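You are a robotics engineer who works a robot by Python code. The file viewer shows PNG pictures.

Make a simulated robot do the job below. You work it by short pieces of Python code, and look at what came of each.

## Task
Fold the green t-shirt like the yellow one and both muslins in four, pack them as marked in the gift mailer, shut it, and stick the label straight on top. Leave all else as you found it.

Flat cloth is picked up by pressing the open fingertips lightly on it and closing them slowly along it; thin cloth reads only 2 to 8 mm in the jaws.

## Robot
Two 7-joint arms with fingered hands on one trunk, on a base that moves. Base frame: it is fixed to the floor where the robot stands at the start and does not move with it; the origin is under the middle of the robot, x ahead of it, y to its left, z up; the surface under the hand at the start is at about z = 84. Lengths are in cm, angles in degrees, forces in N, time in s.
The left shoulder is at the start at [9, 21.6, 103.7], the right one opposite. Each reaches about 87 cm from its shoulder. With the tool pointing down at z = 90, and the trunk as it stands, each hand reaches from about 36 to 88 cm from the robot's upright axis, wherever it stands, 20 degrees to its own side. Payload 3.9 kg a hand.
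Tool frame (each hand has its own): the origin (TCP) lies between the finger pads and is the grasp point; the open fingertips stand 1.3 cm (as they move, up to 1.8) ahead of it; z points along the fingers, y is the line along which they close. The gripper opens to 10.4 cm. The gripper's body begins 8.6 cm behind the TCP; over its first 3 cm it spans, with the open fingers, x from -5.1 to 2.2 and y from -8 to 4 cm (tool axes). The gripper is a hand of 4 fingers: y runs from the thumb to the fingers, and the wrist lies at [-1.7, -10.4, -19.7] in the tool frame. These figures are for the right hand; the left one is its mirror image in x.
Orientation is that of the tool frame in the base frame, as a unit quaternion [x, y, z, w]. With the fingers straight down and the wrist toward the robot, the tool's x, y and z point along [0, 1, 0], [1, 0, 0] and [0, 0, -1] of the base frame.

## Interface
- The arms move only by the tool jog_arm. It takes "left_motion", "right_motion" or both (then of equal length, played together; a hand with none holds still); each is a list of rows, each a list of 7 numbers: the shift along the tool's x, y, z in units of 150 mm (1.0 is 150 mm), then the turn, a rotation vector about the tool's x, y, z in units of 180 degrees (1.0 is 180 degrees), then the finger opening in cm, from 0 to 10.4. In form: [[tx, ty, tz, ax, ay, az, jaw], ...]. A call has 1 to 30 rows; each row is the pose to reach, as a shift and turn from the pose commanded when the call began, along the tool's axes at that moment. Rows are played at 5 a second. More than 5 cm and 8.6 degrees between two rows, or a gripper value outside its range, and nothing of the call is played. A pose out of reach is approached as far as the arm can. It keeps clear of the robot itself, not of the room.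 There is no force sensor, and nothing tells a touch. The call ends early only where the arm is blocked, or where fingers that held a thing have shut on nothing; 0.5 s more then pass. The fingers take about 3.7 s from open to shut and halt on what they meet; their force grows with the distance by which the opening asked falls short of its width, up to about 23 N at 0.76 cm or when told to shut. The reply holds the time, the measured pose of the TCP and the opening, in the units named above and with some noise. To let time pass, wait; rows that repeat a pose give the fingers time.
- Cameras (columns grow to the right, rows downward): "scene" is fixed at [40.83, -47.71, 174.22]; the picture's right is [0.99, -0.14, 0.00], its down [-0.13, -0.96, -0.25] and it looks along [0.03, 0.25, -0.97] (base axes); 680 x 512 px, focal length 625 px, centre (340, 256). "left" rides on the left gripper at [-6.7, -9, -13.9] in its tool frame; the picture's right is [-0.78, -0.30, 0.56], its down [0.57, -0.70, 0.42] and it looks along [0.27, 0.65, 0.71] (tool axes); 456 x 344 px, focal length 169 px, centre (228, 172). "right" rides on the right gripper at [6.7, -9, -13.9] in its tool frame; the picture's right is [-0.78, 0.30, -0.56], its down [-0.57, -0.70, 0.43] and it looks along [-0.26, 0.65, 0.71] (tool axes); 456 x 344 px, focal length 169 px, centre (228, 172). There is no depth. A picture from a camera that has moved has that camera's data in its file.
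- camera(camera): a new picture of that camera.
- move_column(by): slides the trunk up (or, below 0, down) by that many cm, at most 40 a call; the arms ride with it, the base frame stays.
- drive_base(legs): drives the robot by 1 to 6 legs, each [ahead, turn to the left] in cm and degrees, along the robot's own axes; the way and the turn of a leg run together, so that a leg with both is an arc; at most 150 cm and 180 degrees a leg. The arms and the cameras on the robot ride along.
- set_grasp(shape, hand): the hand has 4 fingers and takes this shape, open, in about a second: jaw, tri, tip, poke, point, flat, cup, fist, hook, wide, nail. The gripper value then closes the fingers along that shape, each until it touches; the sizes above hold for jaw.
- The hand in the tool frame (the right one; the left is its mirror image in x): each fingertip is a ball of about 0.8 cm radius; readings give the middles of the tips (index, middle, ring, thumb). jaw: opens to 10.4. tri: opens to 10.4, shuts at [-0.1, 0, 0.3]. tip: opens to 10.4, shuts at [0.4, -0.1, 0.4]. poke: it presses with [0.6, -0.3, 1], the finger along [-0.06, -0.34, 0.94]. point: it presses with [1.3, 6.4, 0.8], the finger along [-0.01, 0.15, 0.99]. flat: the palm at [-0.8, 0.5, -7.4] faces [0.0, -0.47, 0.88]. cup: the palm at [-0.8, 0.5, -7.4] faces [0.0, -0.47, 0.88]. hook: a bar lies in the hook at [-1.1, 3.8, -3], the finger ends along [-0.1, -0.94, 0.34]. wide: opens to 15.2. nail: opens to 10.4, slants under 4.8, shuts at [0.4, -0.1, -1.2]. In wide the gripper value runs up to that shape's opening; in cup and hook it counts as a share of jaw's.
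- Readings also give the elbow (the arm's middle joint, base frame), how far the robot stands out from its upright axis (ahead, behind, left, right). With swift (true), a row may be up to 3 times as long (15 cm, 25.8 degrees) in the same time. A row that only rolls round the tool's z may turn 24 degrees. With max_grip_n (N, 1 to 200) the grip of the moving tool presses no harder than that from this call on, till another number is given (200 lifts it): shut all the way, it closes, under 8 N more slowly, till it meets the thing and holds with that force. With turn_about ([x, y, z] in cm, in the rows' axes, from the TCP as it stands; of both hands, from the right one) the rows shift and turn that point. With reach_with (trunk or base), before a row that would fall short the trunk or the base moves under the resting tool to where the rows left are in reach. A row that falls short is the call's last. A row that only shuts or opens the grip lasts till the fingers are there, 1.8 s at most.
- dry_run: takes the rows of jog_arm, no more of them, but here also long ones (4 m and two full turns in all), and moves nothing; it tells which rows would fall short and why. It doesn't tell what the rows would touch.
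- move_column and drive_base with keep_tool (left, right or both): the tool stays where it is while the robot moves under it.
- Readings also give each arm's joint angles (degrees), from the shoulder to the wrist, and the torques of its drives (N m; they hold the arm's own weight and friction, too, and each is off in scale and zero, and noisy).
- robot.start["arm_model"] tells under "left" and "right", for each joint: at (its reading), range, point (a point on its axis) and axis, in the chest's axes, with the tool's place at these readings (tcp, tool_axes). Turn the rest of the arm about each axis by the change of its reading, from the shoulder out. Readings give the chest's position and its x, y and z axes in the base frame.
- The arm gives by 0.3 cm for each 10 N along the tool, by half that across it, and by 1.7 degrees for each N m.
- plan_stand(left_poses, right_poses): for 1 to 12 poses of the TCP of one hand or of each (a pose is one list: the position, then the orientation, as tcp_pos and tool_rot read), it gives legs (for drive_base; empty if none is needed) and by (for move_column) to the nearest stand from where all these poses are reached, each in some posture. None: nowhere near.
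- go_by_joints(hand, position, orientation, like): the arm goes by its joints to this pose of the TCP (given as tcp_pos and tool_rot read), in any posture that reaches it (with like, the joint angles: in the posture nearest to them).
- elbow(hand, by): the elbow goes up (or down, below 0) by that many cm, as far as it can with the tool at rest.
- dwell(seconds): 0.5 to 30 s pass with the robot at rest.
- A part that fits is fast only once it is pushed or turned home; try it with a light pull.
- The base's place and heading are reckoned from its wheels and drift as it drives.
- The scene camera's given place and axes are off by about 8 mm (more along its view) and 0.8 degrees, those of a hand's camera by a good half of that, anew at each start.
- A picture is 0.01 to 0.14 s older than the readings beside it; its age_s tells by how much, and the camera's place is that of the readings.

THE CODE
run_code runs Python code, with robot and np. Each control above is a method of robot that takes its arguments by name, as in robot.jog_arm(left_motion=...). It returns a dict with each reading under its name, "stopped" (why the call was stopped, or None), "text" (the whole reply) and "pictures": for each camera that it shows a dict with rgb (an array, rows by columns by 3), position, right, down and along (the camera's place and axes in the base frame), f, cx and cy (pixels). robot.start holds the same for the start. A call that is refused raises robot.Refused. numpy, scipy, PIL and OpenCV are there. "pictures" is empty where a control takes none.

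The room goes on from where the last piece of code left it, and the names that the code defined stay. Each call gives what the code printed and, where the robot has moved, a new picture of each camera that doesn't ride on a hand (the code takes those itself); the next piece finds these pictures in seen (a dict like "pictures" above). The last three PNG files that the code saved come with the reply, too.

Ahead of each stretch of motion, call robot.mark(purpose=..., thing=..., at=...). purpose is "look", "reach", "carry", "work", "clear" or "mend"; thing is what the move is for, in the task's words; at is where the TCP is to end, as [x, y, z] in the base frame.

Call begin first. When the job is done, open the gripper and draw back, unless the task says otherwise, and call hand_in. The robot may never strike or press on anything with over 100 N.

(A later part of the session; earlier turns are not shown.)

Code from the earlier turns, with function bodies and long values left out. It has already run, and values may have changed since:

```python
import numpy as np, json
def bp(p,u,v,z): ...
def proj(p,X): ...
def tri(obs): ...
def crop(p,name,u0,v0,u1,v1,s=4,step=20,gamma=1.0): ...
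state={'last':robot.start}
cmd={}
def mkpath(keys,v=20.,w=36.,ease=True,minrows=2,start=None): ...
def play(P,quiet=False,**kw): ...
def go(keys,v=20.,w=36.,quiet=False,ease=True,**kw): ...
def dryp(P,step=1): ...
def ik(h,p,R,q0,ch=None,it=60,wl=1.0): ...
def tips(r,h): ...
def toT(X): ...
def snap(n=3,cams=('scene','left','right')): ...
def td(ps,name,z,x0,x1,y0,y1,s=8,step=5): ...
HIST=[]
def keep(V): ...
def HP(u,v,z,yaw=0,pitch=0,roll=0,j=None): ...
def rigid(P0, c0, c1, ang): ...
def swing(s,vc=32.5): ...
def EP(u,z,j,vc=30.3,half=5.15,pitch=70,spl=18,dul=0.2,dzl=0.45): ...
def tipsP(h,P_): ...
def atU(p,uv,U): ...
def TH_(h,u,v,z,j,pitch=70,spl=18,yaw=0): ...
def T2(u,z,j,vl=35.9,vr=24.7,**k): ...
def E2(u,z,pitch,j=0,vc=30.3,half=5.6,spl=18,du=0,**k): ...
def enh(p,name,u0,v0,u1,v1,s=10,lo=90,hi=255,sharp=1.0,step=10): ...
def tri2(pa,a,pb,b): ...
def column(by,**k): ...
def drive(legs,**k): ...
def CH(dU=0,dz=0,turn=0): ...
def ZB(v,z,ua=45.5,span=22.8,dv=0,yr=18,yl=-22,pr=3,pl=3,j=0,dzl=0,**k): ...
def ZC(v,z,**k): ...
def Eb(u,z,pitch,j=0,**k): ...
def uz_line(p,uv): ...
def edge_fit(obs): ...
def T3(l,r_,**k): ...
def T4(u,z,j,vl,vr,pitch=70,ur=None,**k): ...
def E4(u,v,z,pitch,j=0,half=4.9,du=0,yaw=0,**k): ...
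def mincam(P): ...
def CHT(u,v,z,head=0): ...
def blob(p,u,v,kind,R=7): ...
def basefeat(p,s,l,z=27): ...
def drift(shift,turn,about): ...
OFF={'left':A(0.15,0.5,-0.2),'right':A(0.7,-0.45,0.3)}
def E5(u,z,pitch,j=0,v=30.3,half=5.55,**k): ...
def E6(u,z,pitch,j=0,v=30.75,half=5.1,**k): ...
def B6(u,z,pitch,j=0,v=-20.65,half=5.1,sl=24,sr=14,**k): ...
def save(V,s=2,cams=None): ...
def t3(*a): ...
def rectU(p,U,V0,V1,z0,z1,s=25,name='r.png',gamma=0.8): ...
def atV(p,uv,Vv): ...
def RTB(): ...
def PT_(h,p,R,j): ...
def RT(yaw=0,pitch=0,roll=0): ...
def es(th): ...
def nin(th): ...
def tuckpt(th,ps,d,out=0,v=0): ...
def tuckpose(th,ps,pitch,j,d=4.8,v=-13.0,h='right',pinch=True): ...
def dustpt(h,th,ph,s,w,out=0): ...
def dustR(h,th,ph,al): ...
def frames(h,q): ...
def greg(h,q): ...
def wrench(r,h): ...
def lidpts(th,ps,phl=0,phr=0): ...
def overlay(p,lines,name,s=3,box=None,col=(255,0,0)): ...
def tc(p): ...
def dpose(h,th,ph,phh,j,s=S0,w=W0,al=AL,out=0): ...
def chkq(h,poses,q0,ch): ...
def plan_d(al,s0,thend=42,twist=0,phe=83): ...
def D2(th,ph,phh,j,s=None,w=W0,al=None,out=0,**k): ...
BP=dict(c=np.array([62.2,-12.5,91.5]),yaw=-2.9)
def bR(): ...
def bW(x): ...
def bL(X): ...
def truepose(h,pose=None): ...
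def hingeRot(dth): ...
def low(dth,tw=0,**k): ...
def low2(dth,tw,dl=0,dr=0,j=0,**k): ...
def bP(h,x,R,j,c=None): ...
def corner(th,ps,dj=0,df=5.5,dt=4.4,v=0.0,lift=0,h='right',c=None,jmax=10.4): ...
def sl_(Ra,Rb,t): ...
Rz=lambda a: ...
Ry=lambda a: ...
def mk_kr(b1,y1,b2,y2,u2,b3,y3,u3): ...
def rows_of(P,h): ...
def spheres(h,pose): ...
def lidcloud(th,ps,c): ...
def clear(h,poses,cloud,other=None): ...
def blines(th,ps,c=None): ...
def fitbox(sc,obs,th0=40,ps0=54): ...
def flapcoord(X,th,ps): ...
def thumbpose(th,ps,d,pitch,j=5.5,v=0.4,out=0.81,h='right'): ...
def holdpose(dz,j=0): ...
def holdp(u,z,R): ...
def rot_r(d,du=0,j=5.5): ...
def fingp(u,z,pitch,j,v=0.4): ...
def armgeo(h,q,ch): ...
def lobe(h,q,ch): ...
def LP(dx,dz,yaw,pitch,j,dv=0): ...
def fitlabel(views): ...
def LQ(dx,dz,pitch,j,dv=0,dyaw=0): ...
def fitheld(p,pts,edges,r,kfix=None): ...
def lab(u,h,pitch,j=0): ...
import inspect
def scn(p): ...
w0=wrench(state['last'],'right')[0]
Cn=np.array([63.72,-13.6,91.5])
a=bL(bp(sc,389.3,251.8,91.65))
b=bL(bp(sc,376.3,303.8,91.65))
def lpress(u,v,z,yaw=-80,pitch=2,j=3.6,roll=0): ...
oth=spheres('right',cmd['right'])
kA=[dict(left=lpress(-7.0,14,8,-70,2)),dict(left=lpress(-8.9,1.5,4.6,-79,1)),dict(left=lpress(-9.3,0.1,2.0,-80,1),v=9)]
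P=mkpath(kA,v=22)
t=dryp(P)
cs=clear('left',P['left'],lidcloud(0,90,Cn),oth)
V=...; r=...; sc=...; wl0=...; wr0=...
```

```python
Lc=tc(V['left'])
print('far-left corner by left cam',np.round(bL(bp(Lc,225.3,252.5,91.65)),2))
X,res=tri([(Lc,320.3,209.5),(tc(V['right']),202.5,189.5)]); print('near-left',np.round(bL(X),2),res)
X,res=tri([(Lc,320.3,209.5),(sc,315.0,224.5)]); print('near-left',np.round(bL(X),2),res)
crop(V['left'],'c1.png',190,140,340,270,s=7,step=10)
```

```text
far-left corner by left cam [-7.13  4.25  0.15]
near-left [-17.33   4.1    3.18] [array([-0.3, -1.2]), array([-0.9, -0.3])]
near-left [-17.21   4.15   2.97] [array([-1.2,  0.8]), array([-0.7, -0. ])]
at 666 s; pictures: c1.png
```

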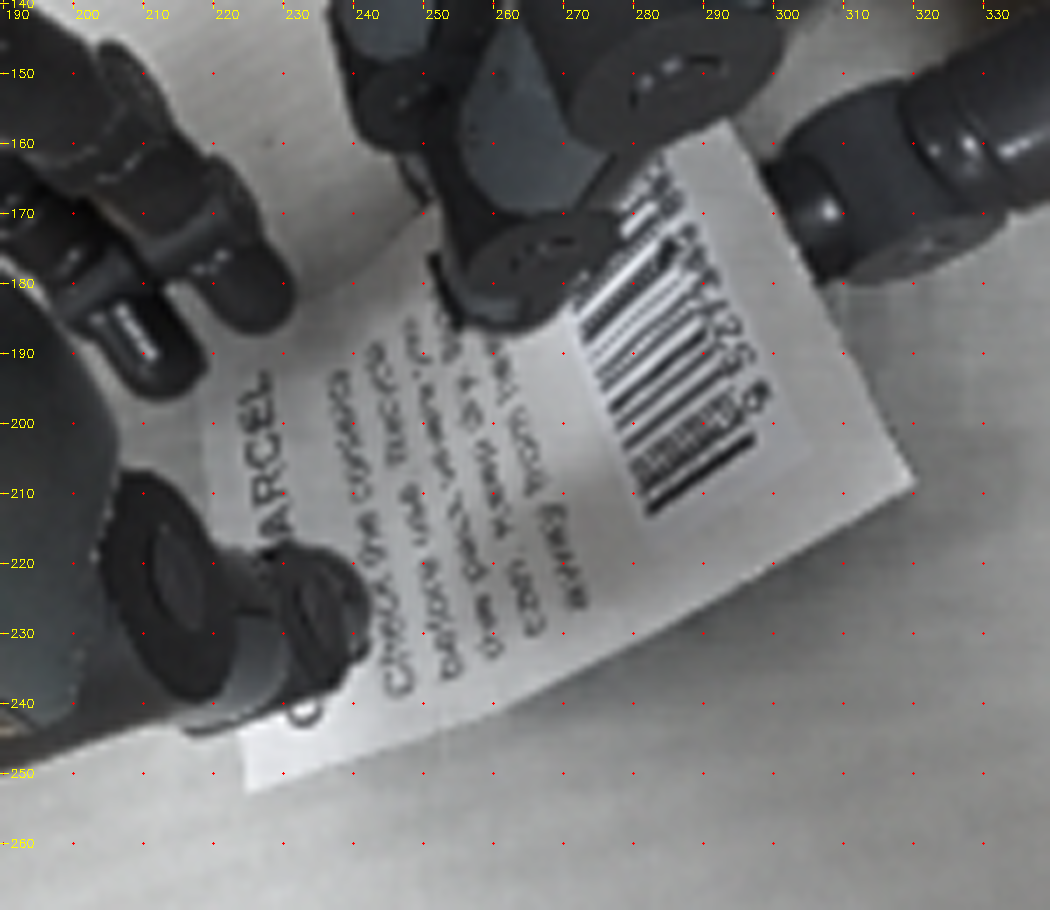

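```python
k=lpress(-9.4,0.1,0.55,-80,1)
robot.mark(purpose='work',thing='label',at=list(map(float,k[0])))
r=go([dict(left=k)],v=3.5); print(np.round(wrench(r,'left')[0]-wl0,1),np.round(wrench(r,'right')[0]-wr0,1))
print(np.round([bL(np.array(toT(x))+OFF['left']) for x in tips(r,'left')],2))
V=keep(snap(4)); sc=V['scene']; crop(V['left'],'c1.png',180,130,350,280,s=6,step=10); save(V,cams=['right'])
```

```text
left tcp [ 54.25 -13.26  92.83] err [0.05 0.08 0.22] rot [ 0.1 -0.1 -0.3] gap 3.54 elbow [ 31.  23. 119.] q [89.5, -12.6, -75.2, 35.9, 102.6, -48.3, -29.5]
t 667.7 stopped None chest [ -1.28  15.99 121.24]
[ 0.4 -0.9  3.4] [ 1.4  0.8 -1.3]
[[-9.82 -2.57  0.81]
 [-7.9  -2.17  0.81]
 [-5.7  -1.8   1.11]
 [-9.98  2.88  0.78]]
at 668 s; pictures: scene, c1.png, right.png
```

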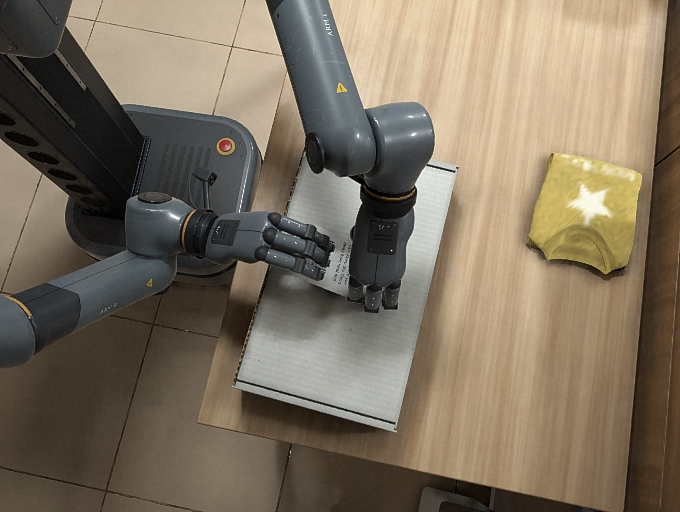

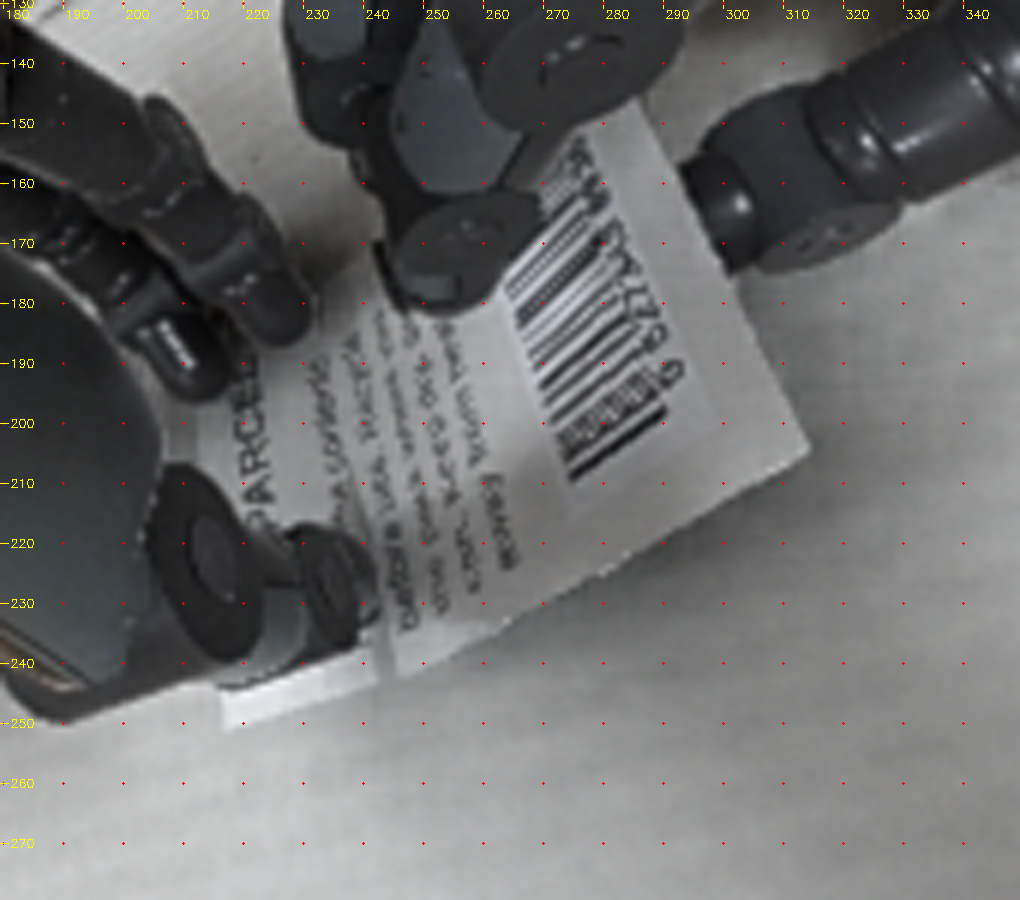

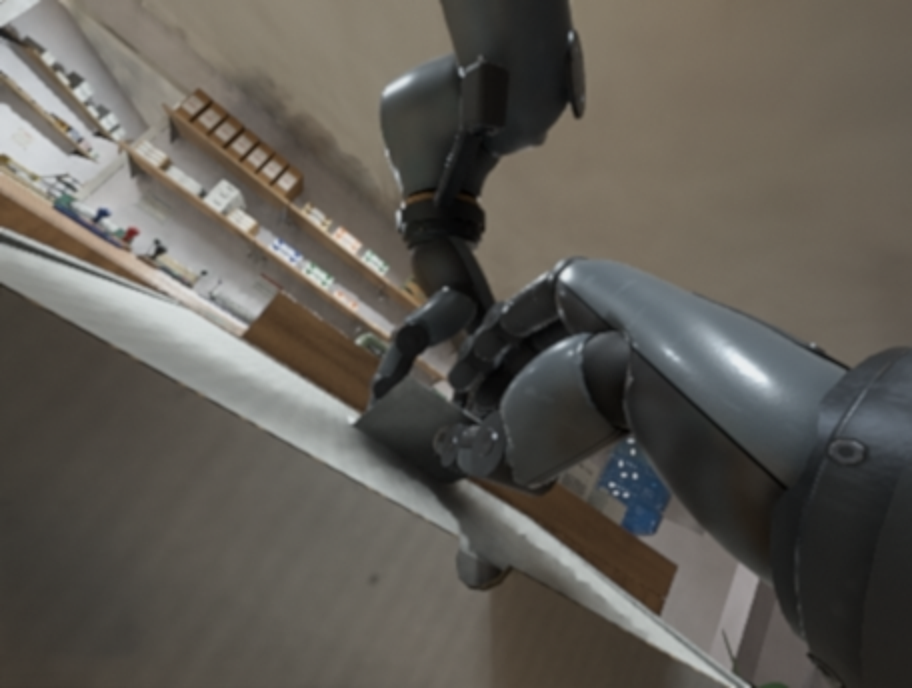

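```python
pR,RR_,jR=cmd['right']; 
def roff(du,dz,j=None,dv=0): return (pR+RTB().apply(bR().apply([du,dv,dz])),RR_,jR if j is None else j)
kL=lpress(-9.4,0.1,0.28,-80,1)
P=mkpath([dict(left=kL,right=roff(0,0),t=0.3),dict(left=kL,right=roff(-1.6,-0.45),t=0.6)],ease=False)
print(clear('right',P['right'],lidcloud(0,90,Cn))); t=dryp(P); print(t[:60])
if t.startswith('every'):
    robot.mark(purpose='clear',thing='label',at=list(map(float,P['right'][-1][0])))
    r=play(P); print(np.round(wrench(r,'left')[0]-wl0,1),np.round(wrench(r,'right')[0]-wr0,1))
    V=keep(snap(4)); sc=V['scene']; crop(V['left'],'c1.png',180,120,370,280,s=5,step=10); save(V,cams=['right'])
```

```text
[(1.1, 2.0), (1.1, 2.0), (1.0, 2.0), (0.9, 2.0), (0.7, 0.0)]
every row is in reach
left fingertips at the last pose, as n
left tcp [ 53.99 -13.34  92.83] err [-0.21  0.01  0.49] rot [ 0.3 -0.1 -0.3] gap 3.55 elbow [ 31.  23. 119.] q [89.5, -12.9, -75.2, 35.6, 102.5, -48.5, -29.4]
right tcp [ 45.73 -11.78  94.43] err [-0.05  0.06 -0.  ] rot [-0.1 -0.3 -0.1] gap 1.92 elbow [ 14. -34. 119.] q [25.8, 88.9, -90.6, 121.2, -70.3, -85.1, 144.2]
t 669.8 stopped None chest [ -1.41  16.05 121.23]
[-2.4  0.1  7.4] [-1.1  0.1  0.2]
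at 670 s; pictures: scene, c1.png, right.png
```

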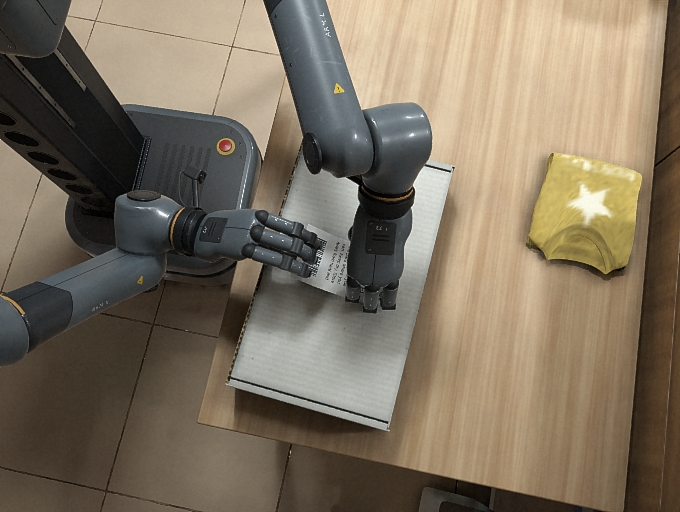

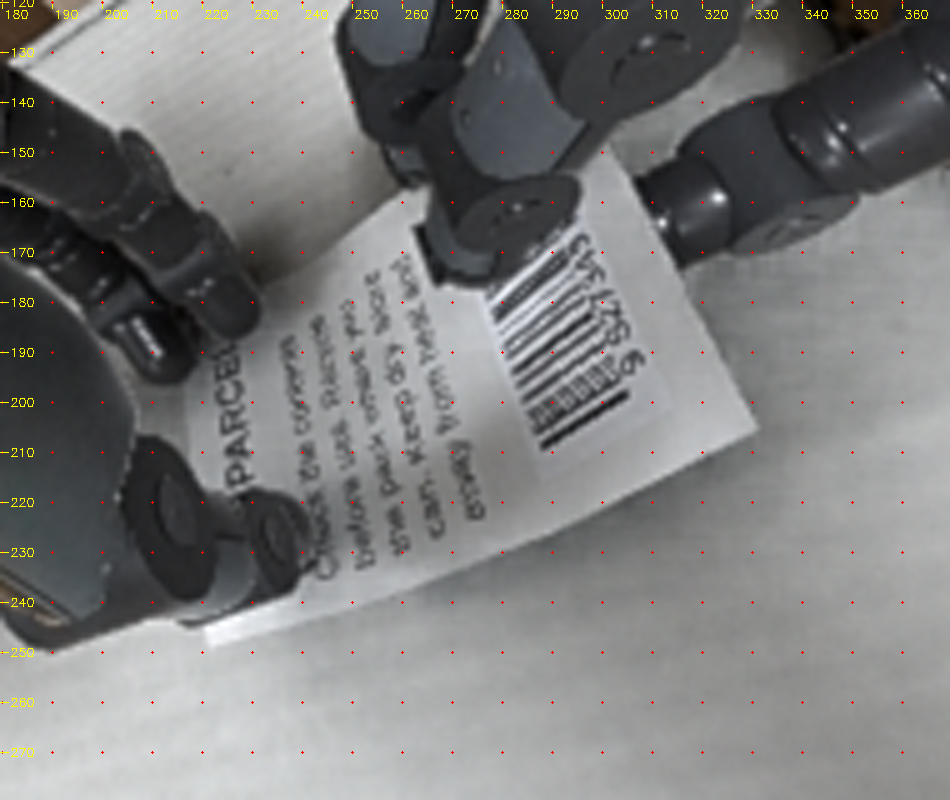

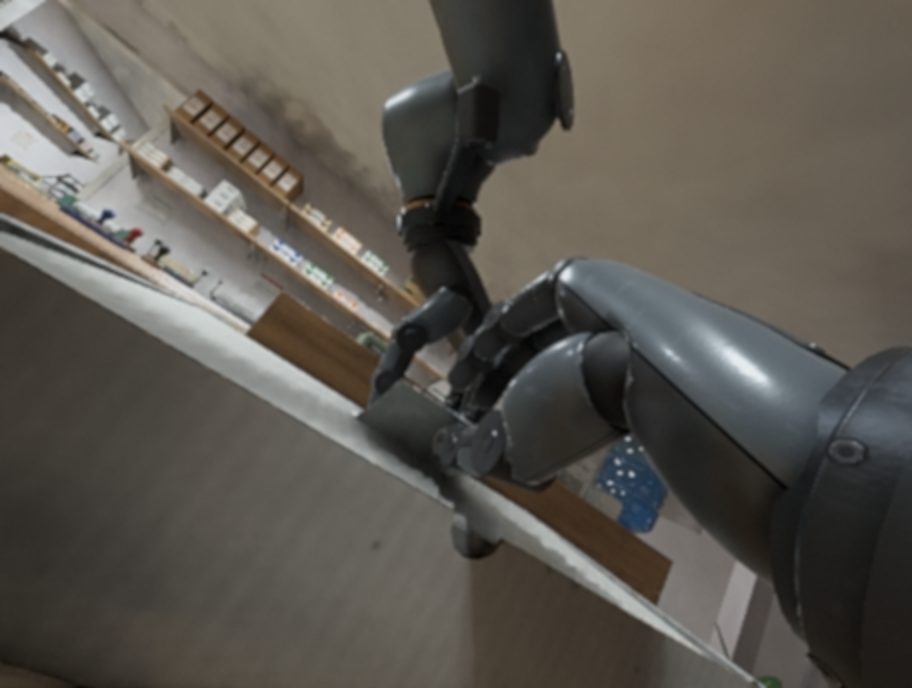

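```python
rs=[robot.camera(camera='right') for _ in range(12)]
print(list(rs[0].keys())); print(rs[0]['text'][:300])
try:
    FL_=np.array([wrench(x,'left')[0] for x in rs]); FR_=np.array([wrench(x,'right')[0] for x in rs])
    print(FL_.mean(0).round(1),FL_.std(0).round(1),FR_.mean(0).round(1),FR_.std(0).round(1), wl0.round(1), wr0.round(1), w0.round(1))
except Exception as e: print('err',e)
crop(sc,'c1.png',215,120,470,440,s=3,step=20)
crop(V['right'],'c2.png',165,165,285,285,s=8,step=10,gamma=0.6)
crop(V['left'],'c3.png',270,120,370,220,s=9,step=10,gamma=0.7)
```

```text
['stopped', 'text', 'taken', 'pictures']
taken
err 'left_joint angles'
at 670 s; pictures: c1.png, c2.png, c3.png
```

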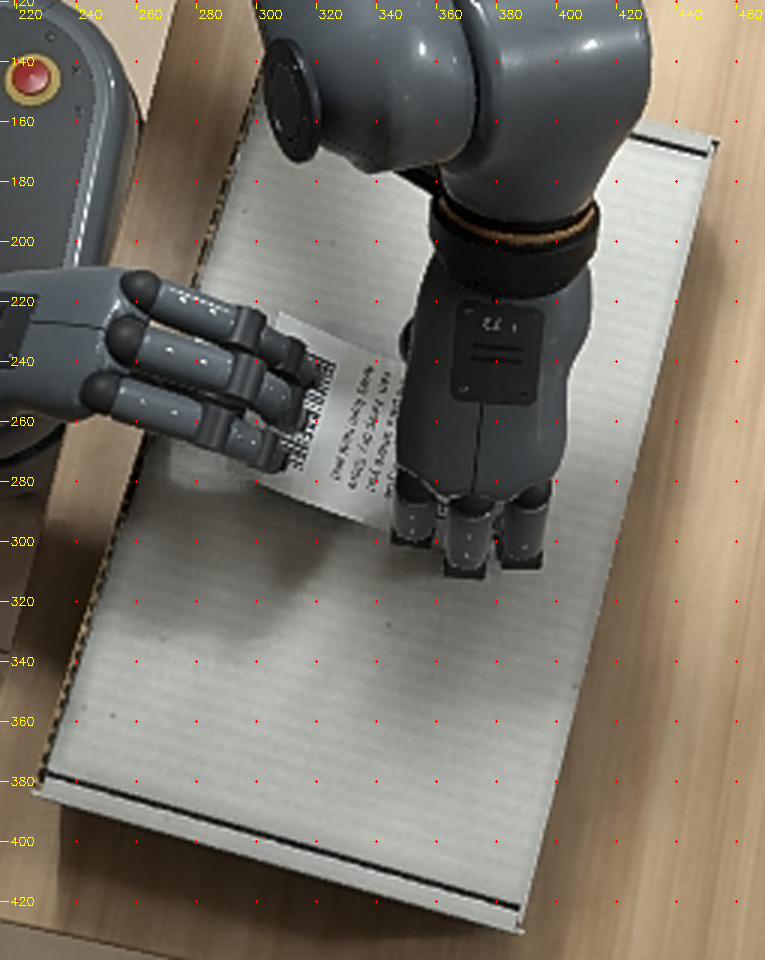

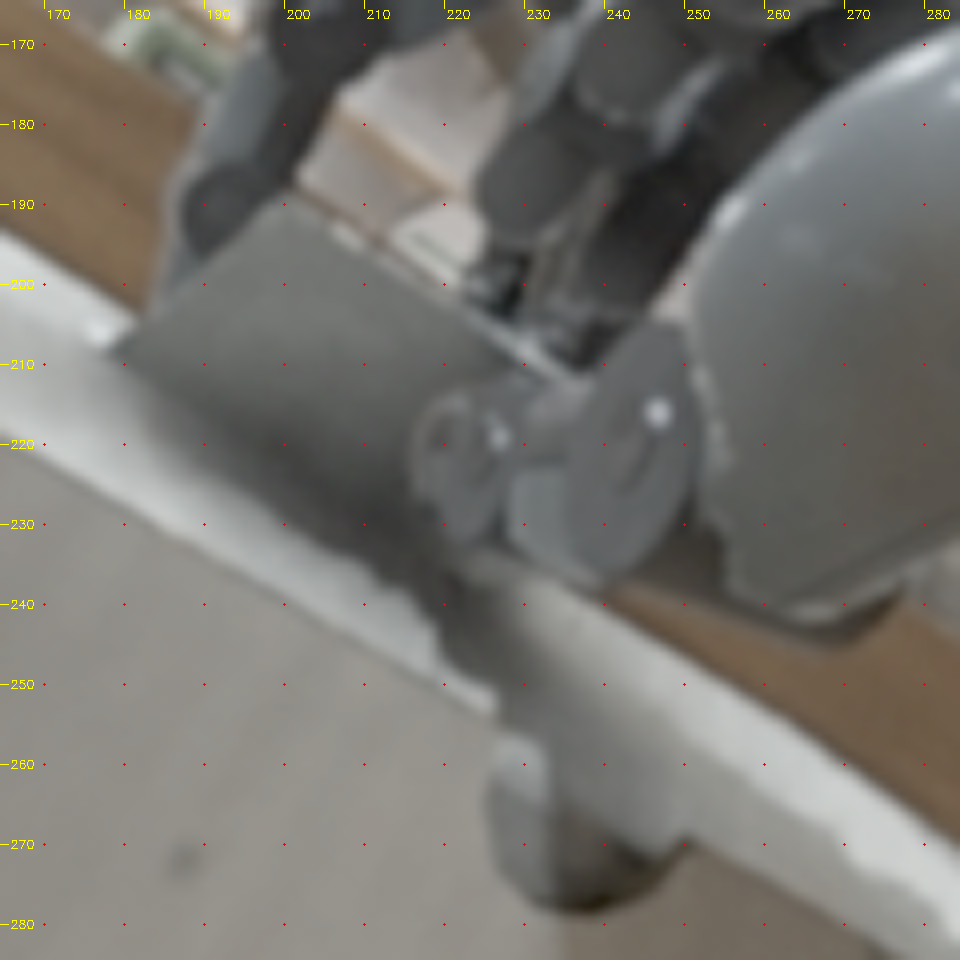

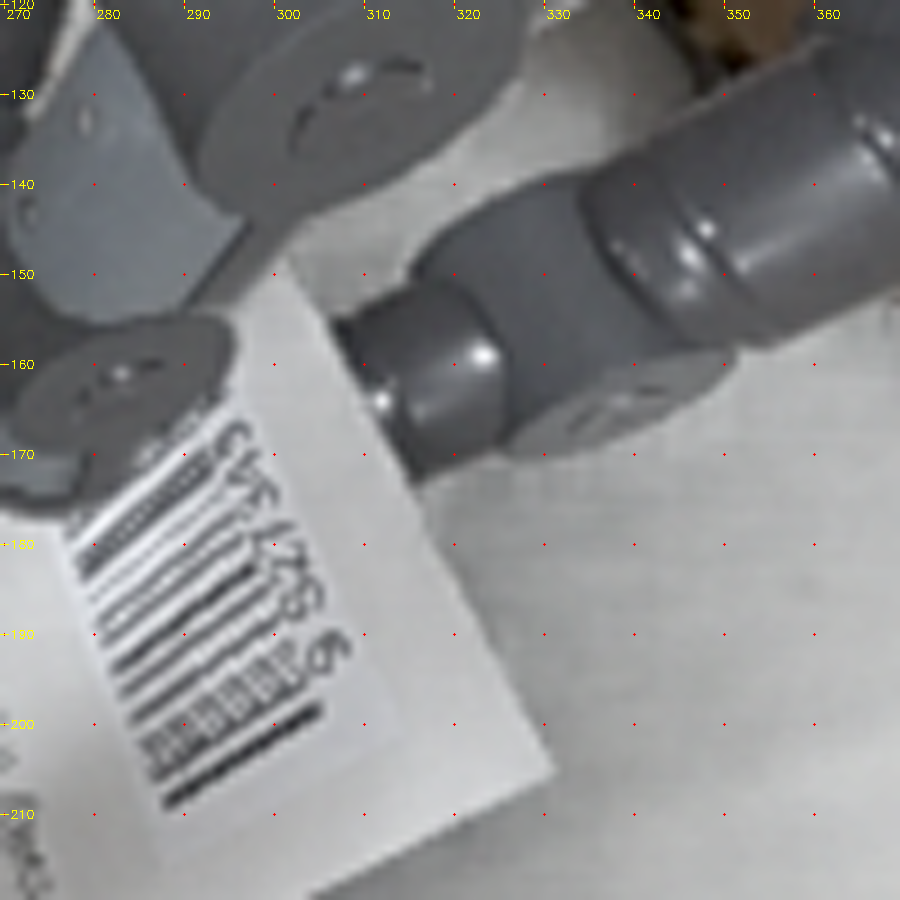

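```python
x=fitbox(sc,dict(BL=(453.8,166.3),BR=(389.0,430.3),FR=(225.3,383.8)),0,90)
Cprev=Cn.copy(); yprev=BP['yaw']
H1,H2=HIST[-2],HIST[-1]
for H,nl_l,nl_r,nl_s,fl,nr in ((H1,(314.4,204.5),(202.5,189.5),(315.0,224.5),(217.0,251.3),(286,146)),(H2,(331.2,205.3),(200.3,188.5),(307.3,222.8),(221.3,249),(301.5,148.5))):
    Lc=tc(H['left']); Rc_=tc(H['right']); r_=H['left']['raw']['state']
    X,res=tri([(Lc,*nl_l),(Rc_,*nl_r)]); X2,res2=tri([(H['scene'],*nl_s),(Rc_,*nl_r)])
    th=bL(np.array(toT(tips(r_,'right')[3]))+OFF['right'])
    print('NL',bL(X).round(2),bL(X2).round(2),'thumb',th.round(2),'farL',bL(bp(Lc,*fl,91.55)).round(2),'thumb px',proj(Lc,bW(th)).round(1))
    print(' edge', bL(bp(Lc,*nl_l,X[2])).round(2), bL(bp(Lc,*nr,X[2])).round(2))
```

```text
fit [ 62.8  -13.72  -4.32   0.    90.  ] res [ 0.2 -0.3  0.1  0.1 -0.2  0.1]
NL [-17.31   4.09   3.19] [-17.09   4.04   3.24] thumb [-16.5    0.11   2.08] farL [-7.01  4.19  0.05] thumb px [286.1 168.5]
 edge [-17.3    4.15   3.19] [-17.33  -1.16   3.19]
NL [-18.4    4.26   2.76] [-18.2    4.17   2.79] thumb [-18.06   0.2    1.52] farL [-7.83  4.06  0.05] thumb px [303.9 165.8]
 edge [-18.38   4.33   2.76] [-18.51  -0.6    2.76]
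at 670 s; pictures: none, as the robot has not moved
```

```python
kL=lpress(-9.4,0.1,-0.05,-80,1)
P=mkpath([dict(left=kL,right=roff(-1.6,-0.45),t=0.3),dict(left=kL,right=roff(-3.0,-0.5),t=1.9)],ease=False)
t=dryp(P); print(t[:60])
if t.startswith('every'):
    robot.mark(purpose='clear',thing='label',at=list(map(float,P['right'][-1][0])))
    r=play(P); print(np.round(wrench(r,'left')[0]-wl0,1),np.round(wrench(r,'right')[0]-wr0,1))
    V=keep(snap(4)); sc=V['scene']; crop(V['left'],'c1.png',190,110,400,280,s=5,step=10); crop(V['right'],'c2.png',150,150,290,290,s=6,step=10,gamma=0.6)
```

```text
every row is in reach
left fingertips at the last pose, as n
left tcp [ 54.   -13.32  92.81] err [-0.2   0.02  0.8 ] rot [ 0.3 -0.1 -0.3] gap 3.57 elbow [ 31.  23. 119.] q [89.5, -13.3, -75.0, 34.8, 102.5, -48.7, -29.7]
right tcp [ 44.36 -11.72  94.38] err [-0.02  0.02 -0.  ] rot [-0.1 -0.3 -0.1] gap 1.9 elbow [ 14. -34. 119.] q [24.4, 89.5, -91.2, 122.4, -71.6, -86.6, 144.1]
t 672.5 stopped None chest [ -1.44  16.08 121.23]
[-2.6 -0.7  9.6] [-0.1 -0.1  0.4]
at 672 s; pictures: scene, c1.png, c2.png
```

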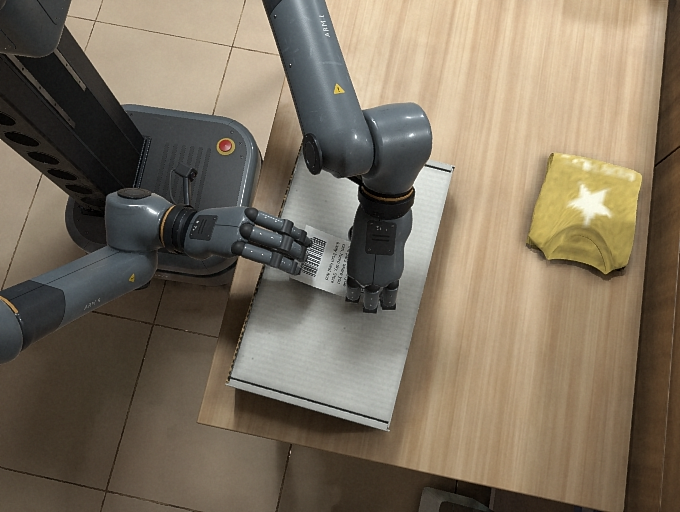

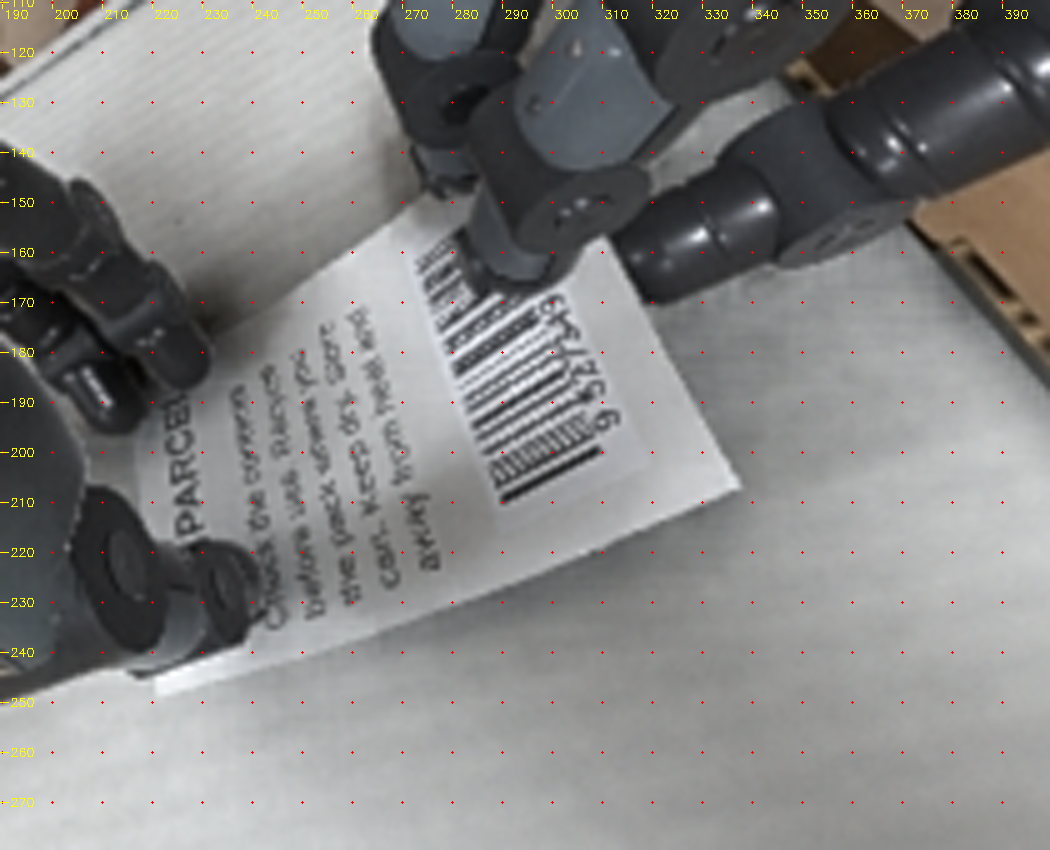

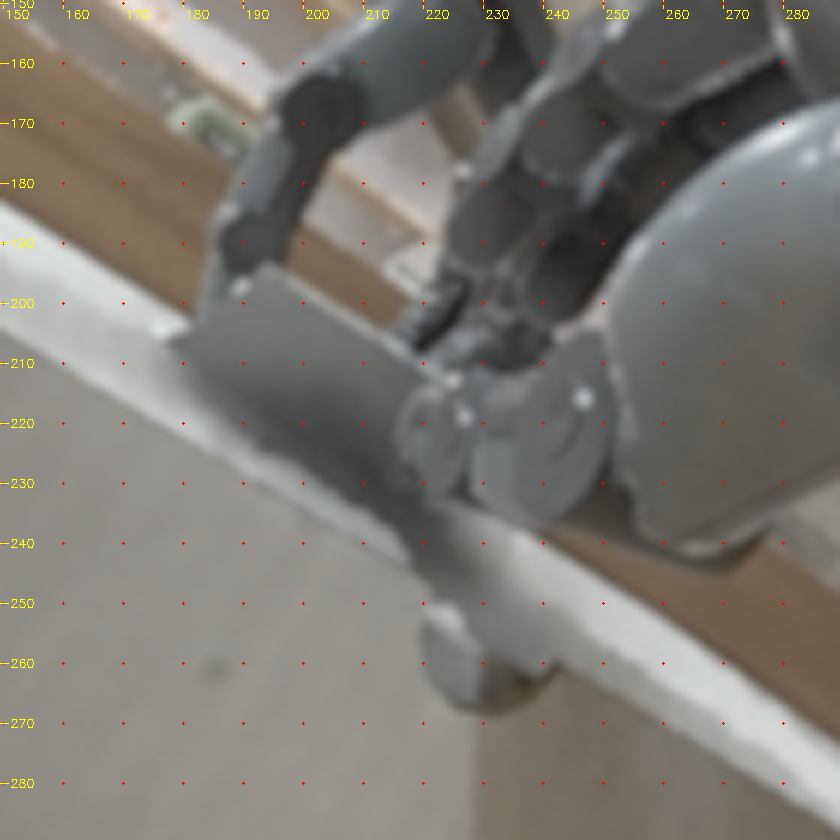

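```python
P=mkpath([dict(right=roff(-3.7,-0.5),t=0.6),dict(right=roff(-5.8,-0.3),t=0.5)],ease=False)
t=dryp(P); print(t[:60])
if t.startswith('every'):
    robot.mark(purpose='clear',thing='label',at=list(map(float,P['right'][-1][0])))
    r=play(P); print(np.round(wrench(r,'left')[0]-wl0,1),np.round(wrench(r,'right')[0]-wr0,1))
    V=keep(snap(4)); sc=V['scene']; crop(V['left'],'c1.png',190,110,400,280,s=5,step=10); crop(V['right'],'c2.png',150,150,290,290,s=6,step=10,gamma=0.6)
```

```text
every row is in reach
right fingertips at the last pose, as 
right tcp [ 41.49 -11.53  94.63] err [-0.09  0.02  0.05] rot [-0.1 -0.2 -0.1] gap 1.9 elbow [ 13. -34. 120.] q [24.4, 91.3, -95.3, 125.8, -74.1, -90.3, 143.8]
t 674.1 stopped None chest [ -1.42  16.07 121.04]
[-2.2 -0.8  8.4] [-0.5  0.2  0.6]
at 674 s; pictures: scene, c1.png, c2.png
```

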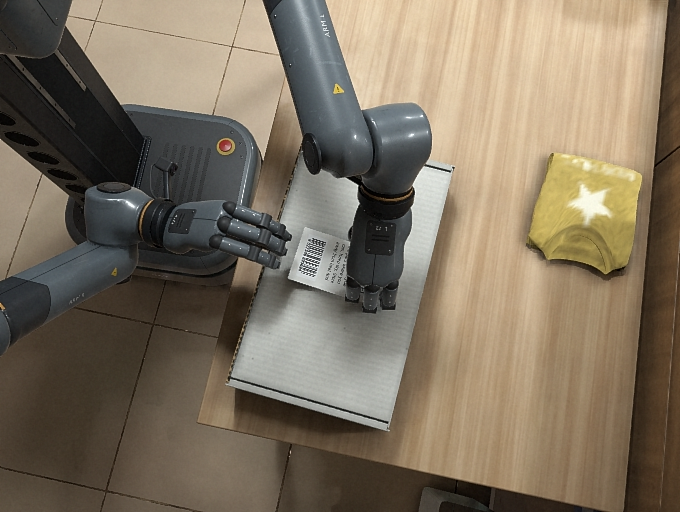

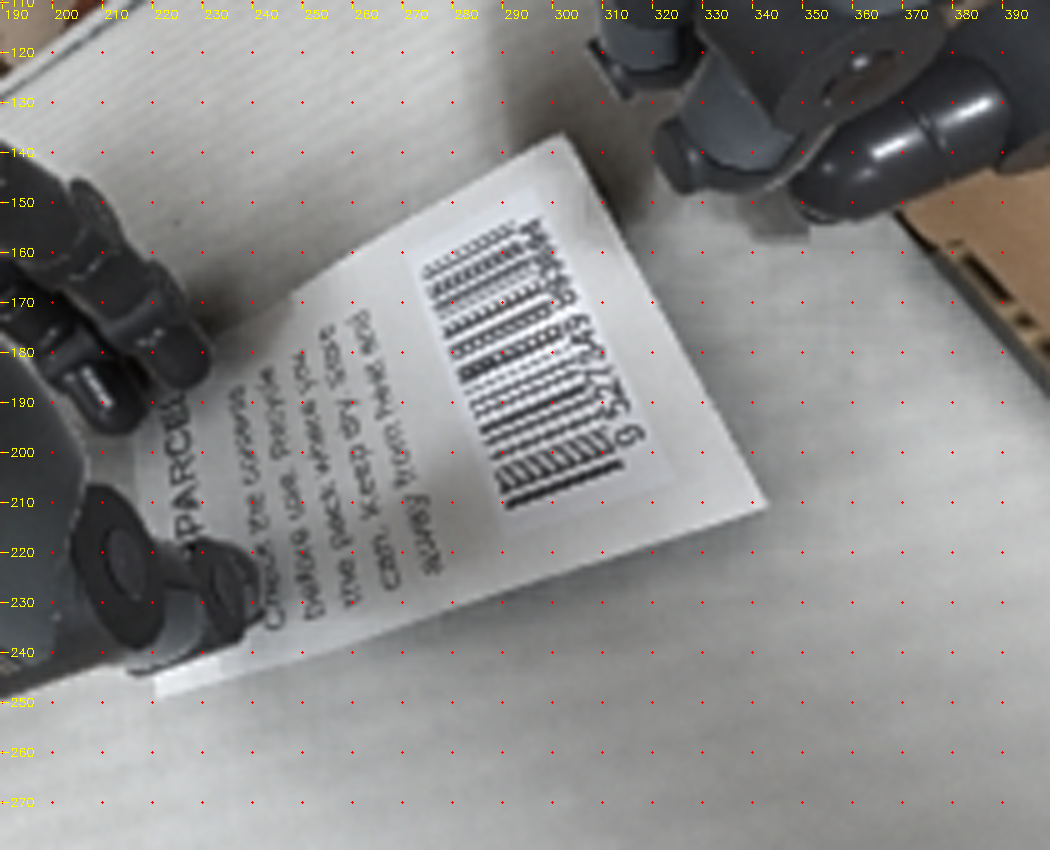

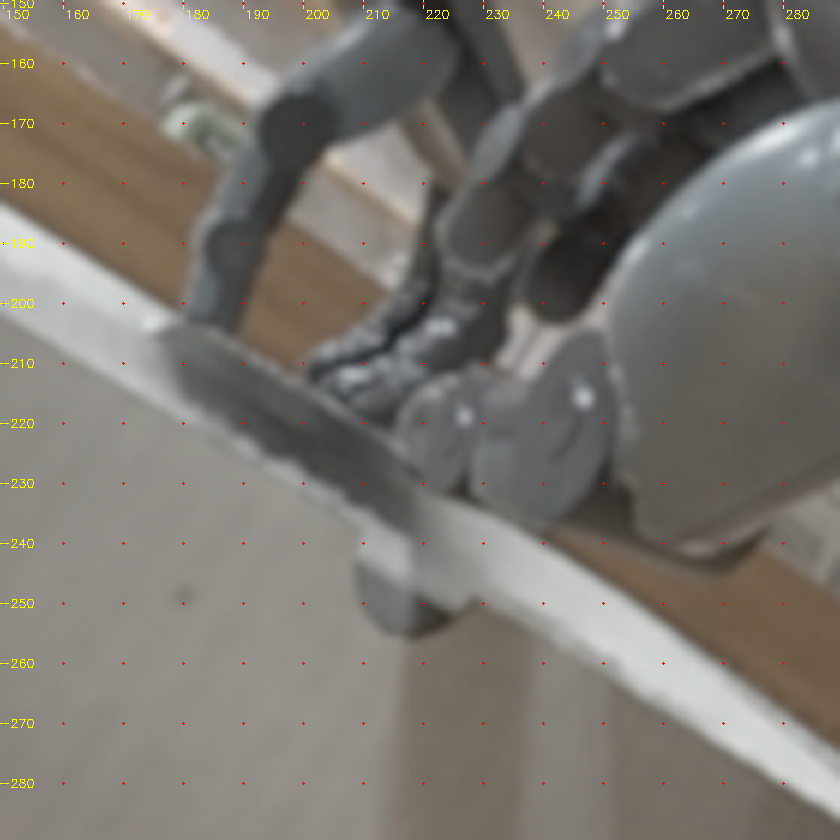

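```python
cur=truepose('left')[0]
Cn=np.array([62.8,-13.72,91.5]); BP['c']=Cn; BP['yaw']=-4.32
c0=bL(cur); print(c0)
kR1=roff(-7.5,2.5,3.0); kR2=HP(40,-33,105,-8,52,0,6.0)
PR=mkpath([dict(right=kR1,t=0.35),dict(right=kR2)],v=18)['right']
taps=[(-11.9,1.5),(-14.5,2.4),(-16.9,3.8)]
kk=[]; up=c0[0]; jp=3.6; yw=-80; vp=c0[1]
for u,j in taps:
    y2=-84
    kk+=[dict(left=lpress(up,vp,1.3,yw,1,jp),t=0.3),dict(left=lpress((up+u)/2,0.3,2.4,(yw+y2)/2,1,j),t=0.3),dict(left=lpress(u,0.3,1.6,y2,1,j),t=0.3),dict(left=lpress(u,0.3,0.2,y2,1,j),t=0.45),dict(left=lpress(u,0.3,0.2,y2,1,j),t=0.25)]
    up=u; jp=j; yw=y2; vp=0.3
PLp=mkpath(kk,ease=False)['left']
n=len(PLp); PRr=PR+[PR[-1]]*(n-len(PR)); print(n,len(PR))
P=dict(left=PLp,right=PRr); t=dryp(P); print(t)
cl=lidcloud(0,90,Cn)
print([clear('left',[a],cl,spheres('right',b))[0] for a,b in zip(PLp,PRr)])
print(clear('right',PR,cl))
print(np.round([bL(truepose('left',p_)[0]) for p_ in PLp],2))
```

```text
[-8.49  0.23  0.31]
24 11
right hand would fall short: row 9, 10, 11, 12, 13, 14, 15, 16, 17, 18, 19, 20, 21, 22, 23, 24 (row 9: joint 2, 7 at its end (1 is at the shoulder); short by 1.4 cm and 1.0 degrees; another posture of the arm reaches the last pose; with reach_with the robot looks for a place from which the rows are in reach)
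left fingertips at the last pose, as now bent (base frame): [[37.7, -30.1, 92.1], [39.6, -30.7, 92.1], [41.6, -31.4, 92.5], [40.2, -25.4, 92.1]]
right fingertips at the last pose, as now bent (base frame): [[28.5, -45.0, 106.1], [27.6, -46.7, 106.1], [26.5, -48.4, 106.5], [26.1, -44.7, 103.4]]
[(-0.1, 0.0, 7.4), (0.8, 10.0, 7.4), (1.4, 10.0, 7.1), (1.0, 13.0, 6.9), (0.3, 10.0, 7.0), (-0.5, 10.0, 7.8), (-0.7, 10.0, 9.3), (-0.7, 10.0, 11.7), (-0.1, 10.0, 14.8), (0.8, 13.0, 17.7), (1.4, 10.0, 18.5), (1.0, 10.0, 18.3), (0.3, 10.0, 18.4), (-0.5, 10.0, 18.6), (-0.7, 10.0, 18.7), (-0.7, 10.0, 18.7), (-0.1, 10.0, 18.5), (0.8, 13.0, 18.1), (1.5, 13.0, 17.3), (1.0, 0.0, 17.1), (0.3, 13.0, 17.2), (-0.5, 13.0, 17.5), (-0.7, 13.0, 17.6), (-0.7, 13.0, 17.6)]
[(1.1, 0.0), (2.2, 0.0), (3.5, 0.0), (4.8, 0.0), (5.9, 0.0), (6.8, 0.0), (7.7, 0.0), (8.5, 0.0), (9.2, 0.0), (9.7, 0.0), (10.1, 0.0)]
[[ -8.49   0.24   1.24]
 [ -8.81   0.26   2.12]
 [-10.2    0.31   2.76]
 [-11.59   0.31   2.29]
 [-11.9    0.31   1.61]
 [-11.9    0.31   0.83]
 [-11.9    0.31   0.56]
 [-11.9    0.31   0.56]
 [-11.9    0.31   1.21]
 [-12.14   0.31   2.11]
 [-13.2    0.31   2.76]
 [-14.26   0.31   2.29]
 [-14.5    0.31   1.61]
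 [-14.5    0.31   0.83]
 [-14.5    0.31   0.56]
 [-14.5    0.31   0.56]
 [-14.5    0.31   1.21]
 [-14.72   0.31   2.11]
 [-15.7    0.31   2.76]
 [-16.68   0.31   2.29]
 [-16.9    0.31   1.61]
 [-16.9    0.31   0.83]
 [-16.9    0.31   0.56]
 [-16.9    0.31   0.56]]
at 674 s; pictures: scene
```

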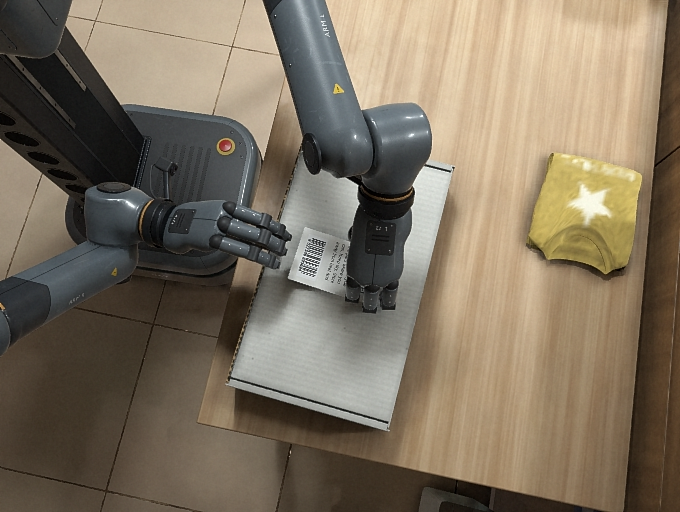

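```python
for tgt in [(39,-24,105,-18,55),(40,-28,105,-25,55),(40,-22,106,-10,58),(38,-30,104,-35,55)]:
    kR2=HP(*tgt,0,6.0); PR=mkpath([dict(right=kR1,t=0.35),dict(right=kR2)],v=16)['right']
    P=dict(left=PLp,right=PR+[PR[-1]]*(len(PLp)-len(PR))); print(tgt,dryp(P)[:150].split('\n')[0], clear('right',PR[-1:],cl), min(clear('left',[a],cl,spheres('right',b))[0][2] for a,b in zip(P['left'],P['right'])))
    E,Q=chkq('right',PR,state['last']['right_joint angles'],None); print(E.max(),Q[-1])
```

```text
(39, -24, 105, -18, 55) every row is in reach [(10.0, 0.0)] 6.9
0.3 [  50.  134. -119.  143.  -67.  -72.  156.]
(40, -28, 105, -25, 55) every row is in reach [(9.7, 0.0)] 6.9
0.02 [ 28. 131. -95. 141. -54. -79. 159.]
(40, -22, 106, -10, 58) every row is in reach [(10.7, 0.0)] 6.9
0.01 [ 29. 132. -96. 141. -69. -76. 164.]
(38, -30, 104, -35, 55) every row is in reach [(9.1, 0.0)] 7.2
0.32 [  44.  128. -113.  143.  -50.  -85.  152.]
at 674 s; pictures: scene
```

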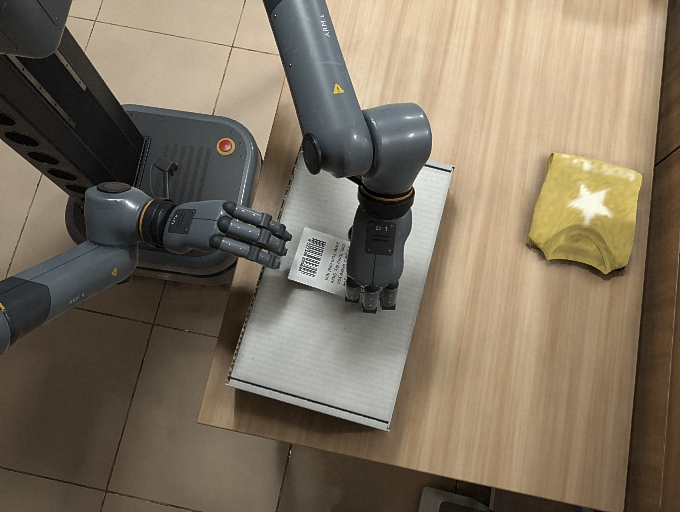

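```python
kR2=HP(40.5,-28,106,-25,55,0,6.0); PR=mkpath([dict(right=kR1,t=0.35),dict(right=kR2)],v=16)['right']
P=dict(left=PLp,right=PR+[PR[-1]]*(len(PLp)-len(PR))); t=dryp(P); print(t[:60])
if t.startswith('every'):
    robot.mark(purpose='work',thing='label',at=list(map(float,PLp[-1][0])))
    r=play(P); print(np.round(wrench(r,'left')[0]-wl0,1))
    V=keep(snap(4)); sc=V['scene']; crop(V['left'],'c1.png',110,110,340,300,s=4,step=10); save(V,cams=['right'])
```

```text
every row is in reach
left fingertips at the last pose, as n
left tcp [ 45.78 -12.63  92.66] err [-0.04  0.01  0.4 ] rot [0.1 0.1 0.1] gap 3.84 elbow [ 34.  29. 122.] q [94.3, 3.4, -90.0, 72.7, 100.5, -35.4, -8.0]
right tcp [ 40.47 -28.02 105.98] err [-0.03 -0.02 -0.02] rot [-0.  -0.1 -0. ] gap 6.19 elbow [  4. -29. 138.] q [26.6, 133.3, -92.6, 142.4, -52.3, -77.6, 159.7]
t 679.6 stopped None chest [ -1.29  16.03 121.12]
[-0.7  0.7  1. ]
at 680 s; pictures: scene, c1.png, right.png
```

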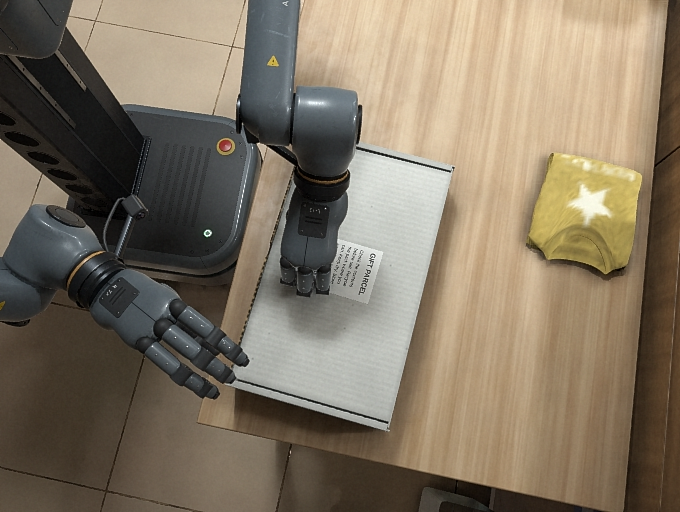

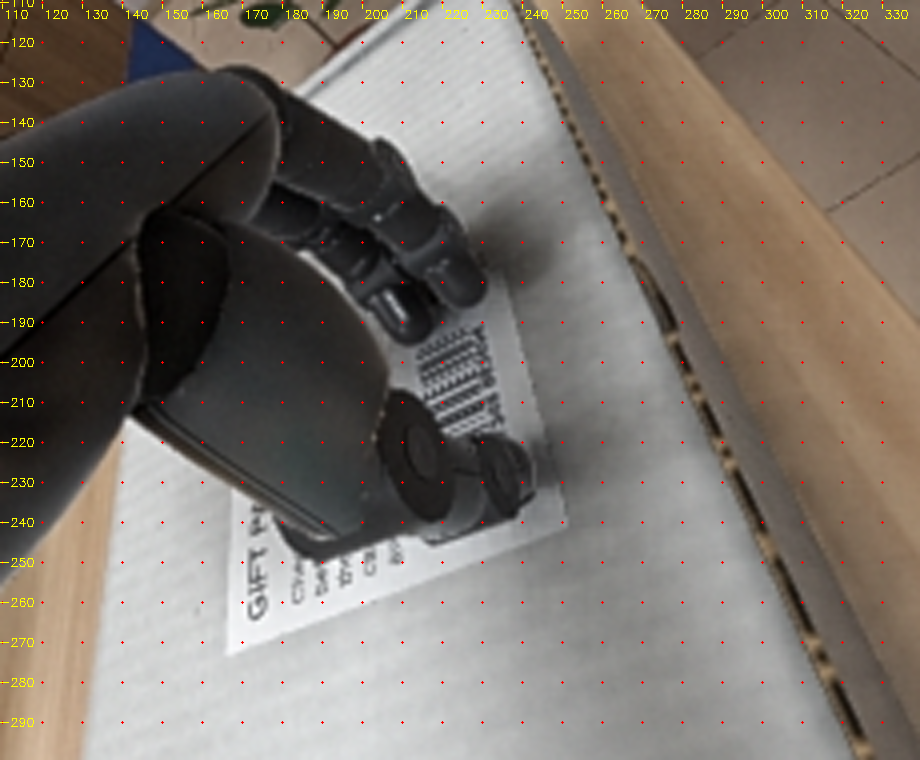

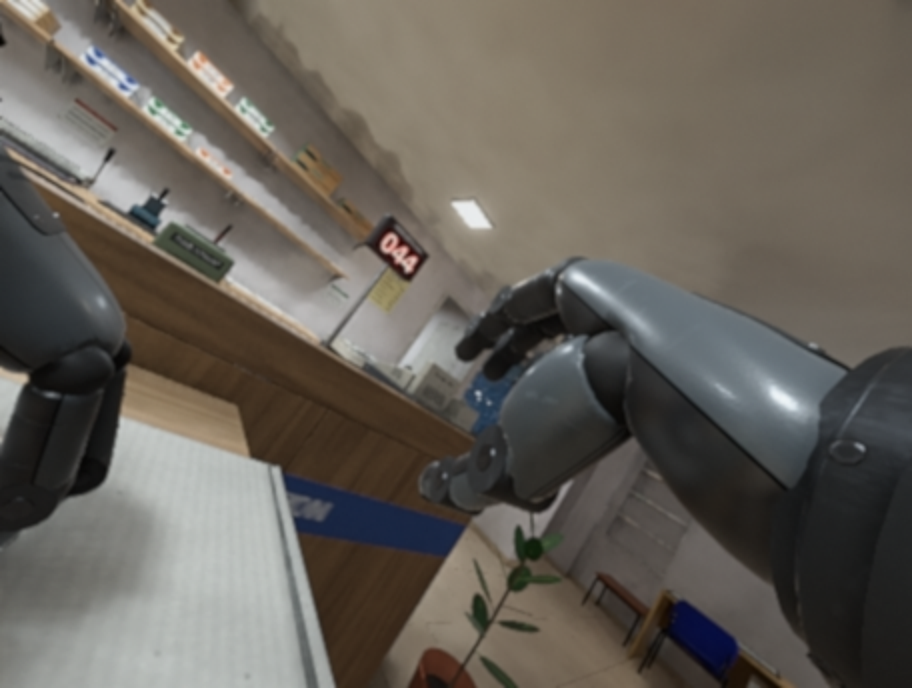

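```python
kk=[dict(left=lpress(-16.9,0.3,2.2,-84,1,3.8),t=0.35),dict(left=lpress(-17,8,10,-72,6,5.2)),dict(left=HP(46,20,107,-45,15,0,6.5))]
P=mkpath(kk,v=20); t=dryp(P); print(len(P['left']),t[:200])
if t.startswith('every'):
    robot.mark(purpose='clear',thing='label',at=list(map(float,P['left'][-1][0])))
    r=play(P)
    V=keep(snap(6)); sc=V['scene']; td([sc],'c2.png',91.65,38,66,-36,10,s=22,step=5); save(V,cams=['left','scene'])
```

```text
13 every row is in reach
left fingertips at the last pose, as now bent (base frame): [[50.9, -0.1, 107.5], [52.7, 0.8, 107.5], [54.5, 1.8, 107.9], [49.4, 5.1, 106.2]]
left tcp [ 45.99  20.03 107.16] err [-0.01  0.03  0.16] rot [-0.1  0.   0. ] gap 6.39 elbow [ 21.  63. 130.] q [89.7, 81.8, -93.3, 142.8, 43.2, -32.1, 62.1]
t 682.7 stopped None chest [ -1.22  16.   121.1 ]
at 683 s; pictures: scene, c2.png, left.png, scene.png
```

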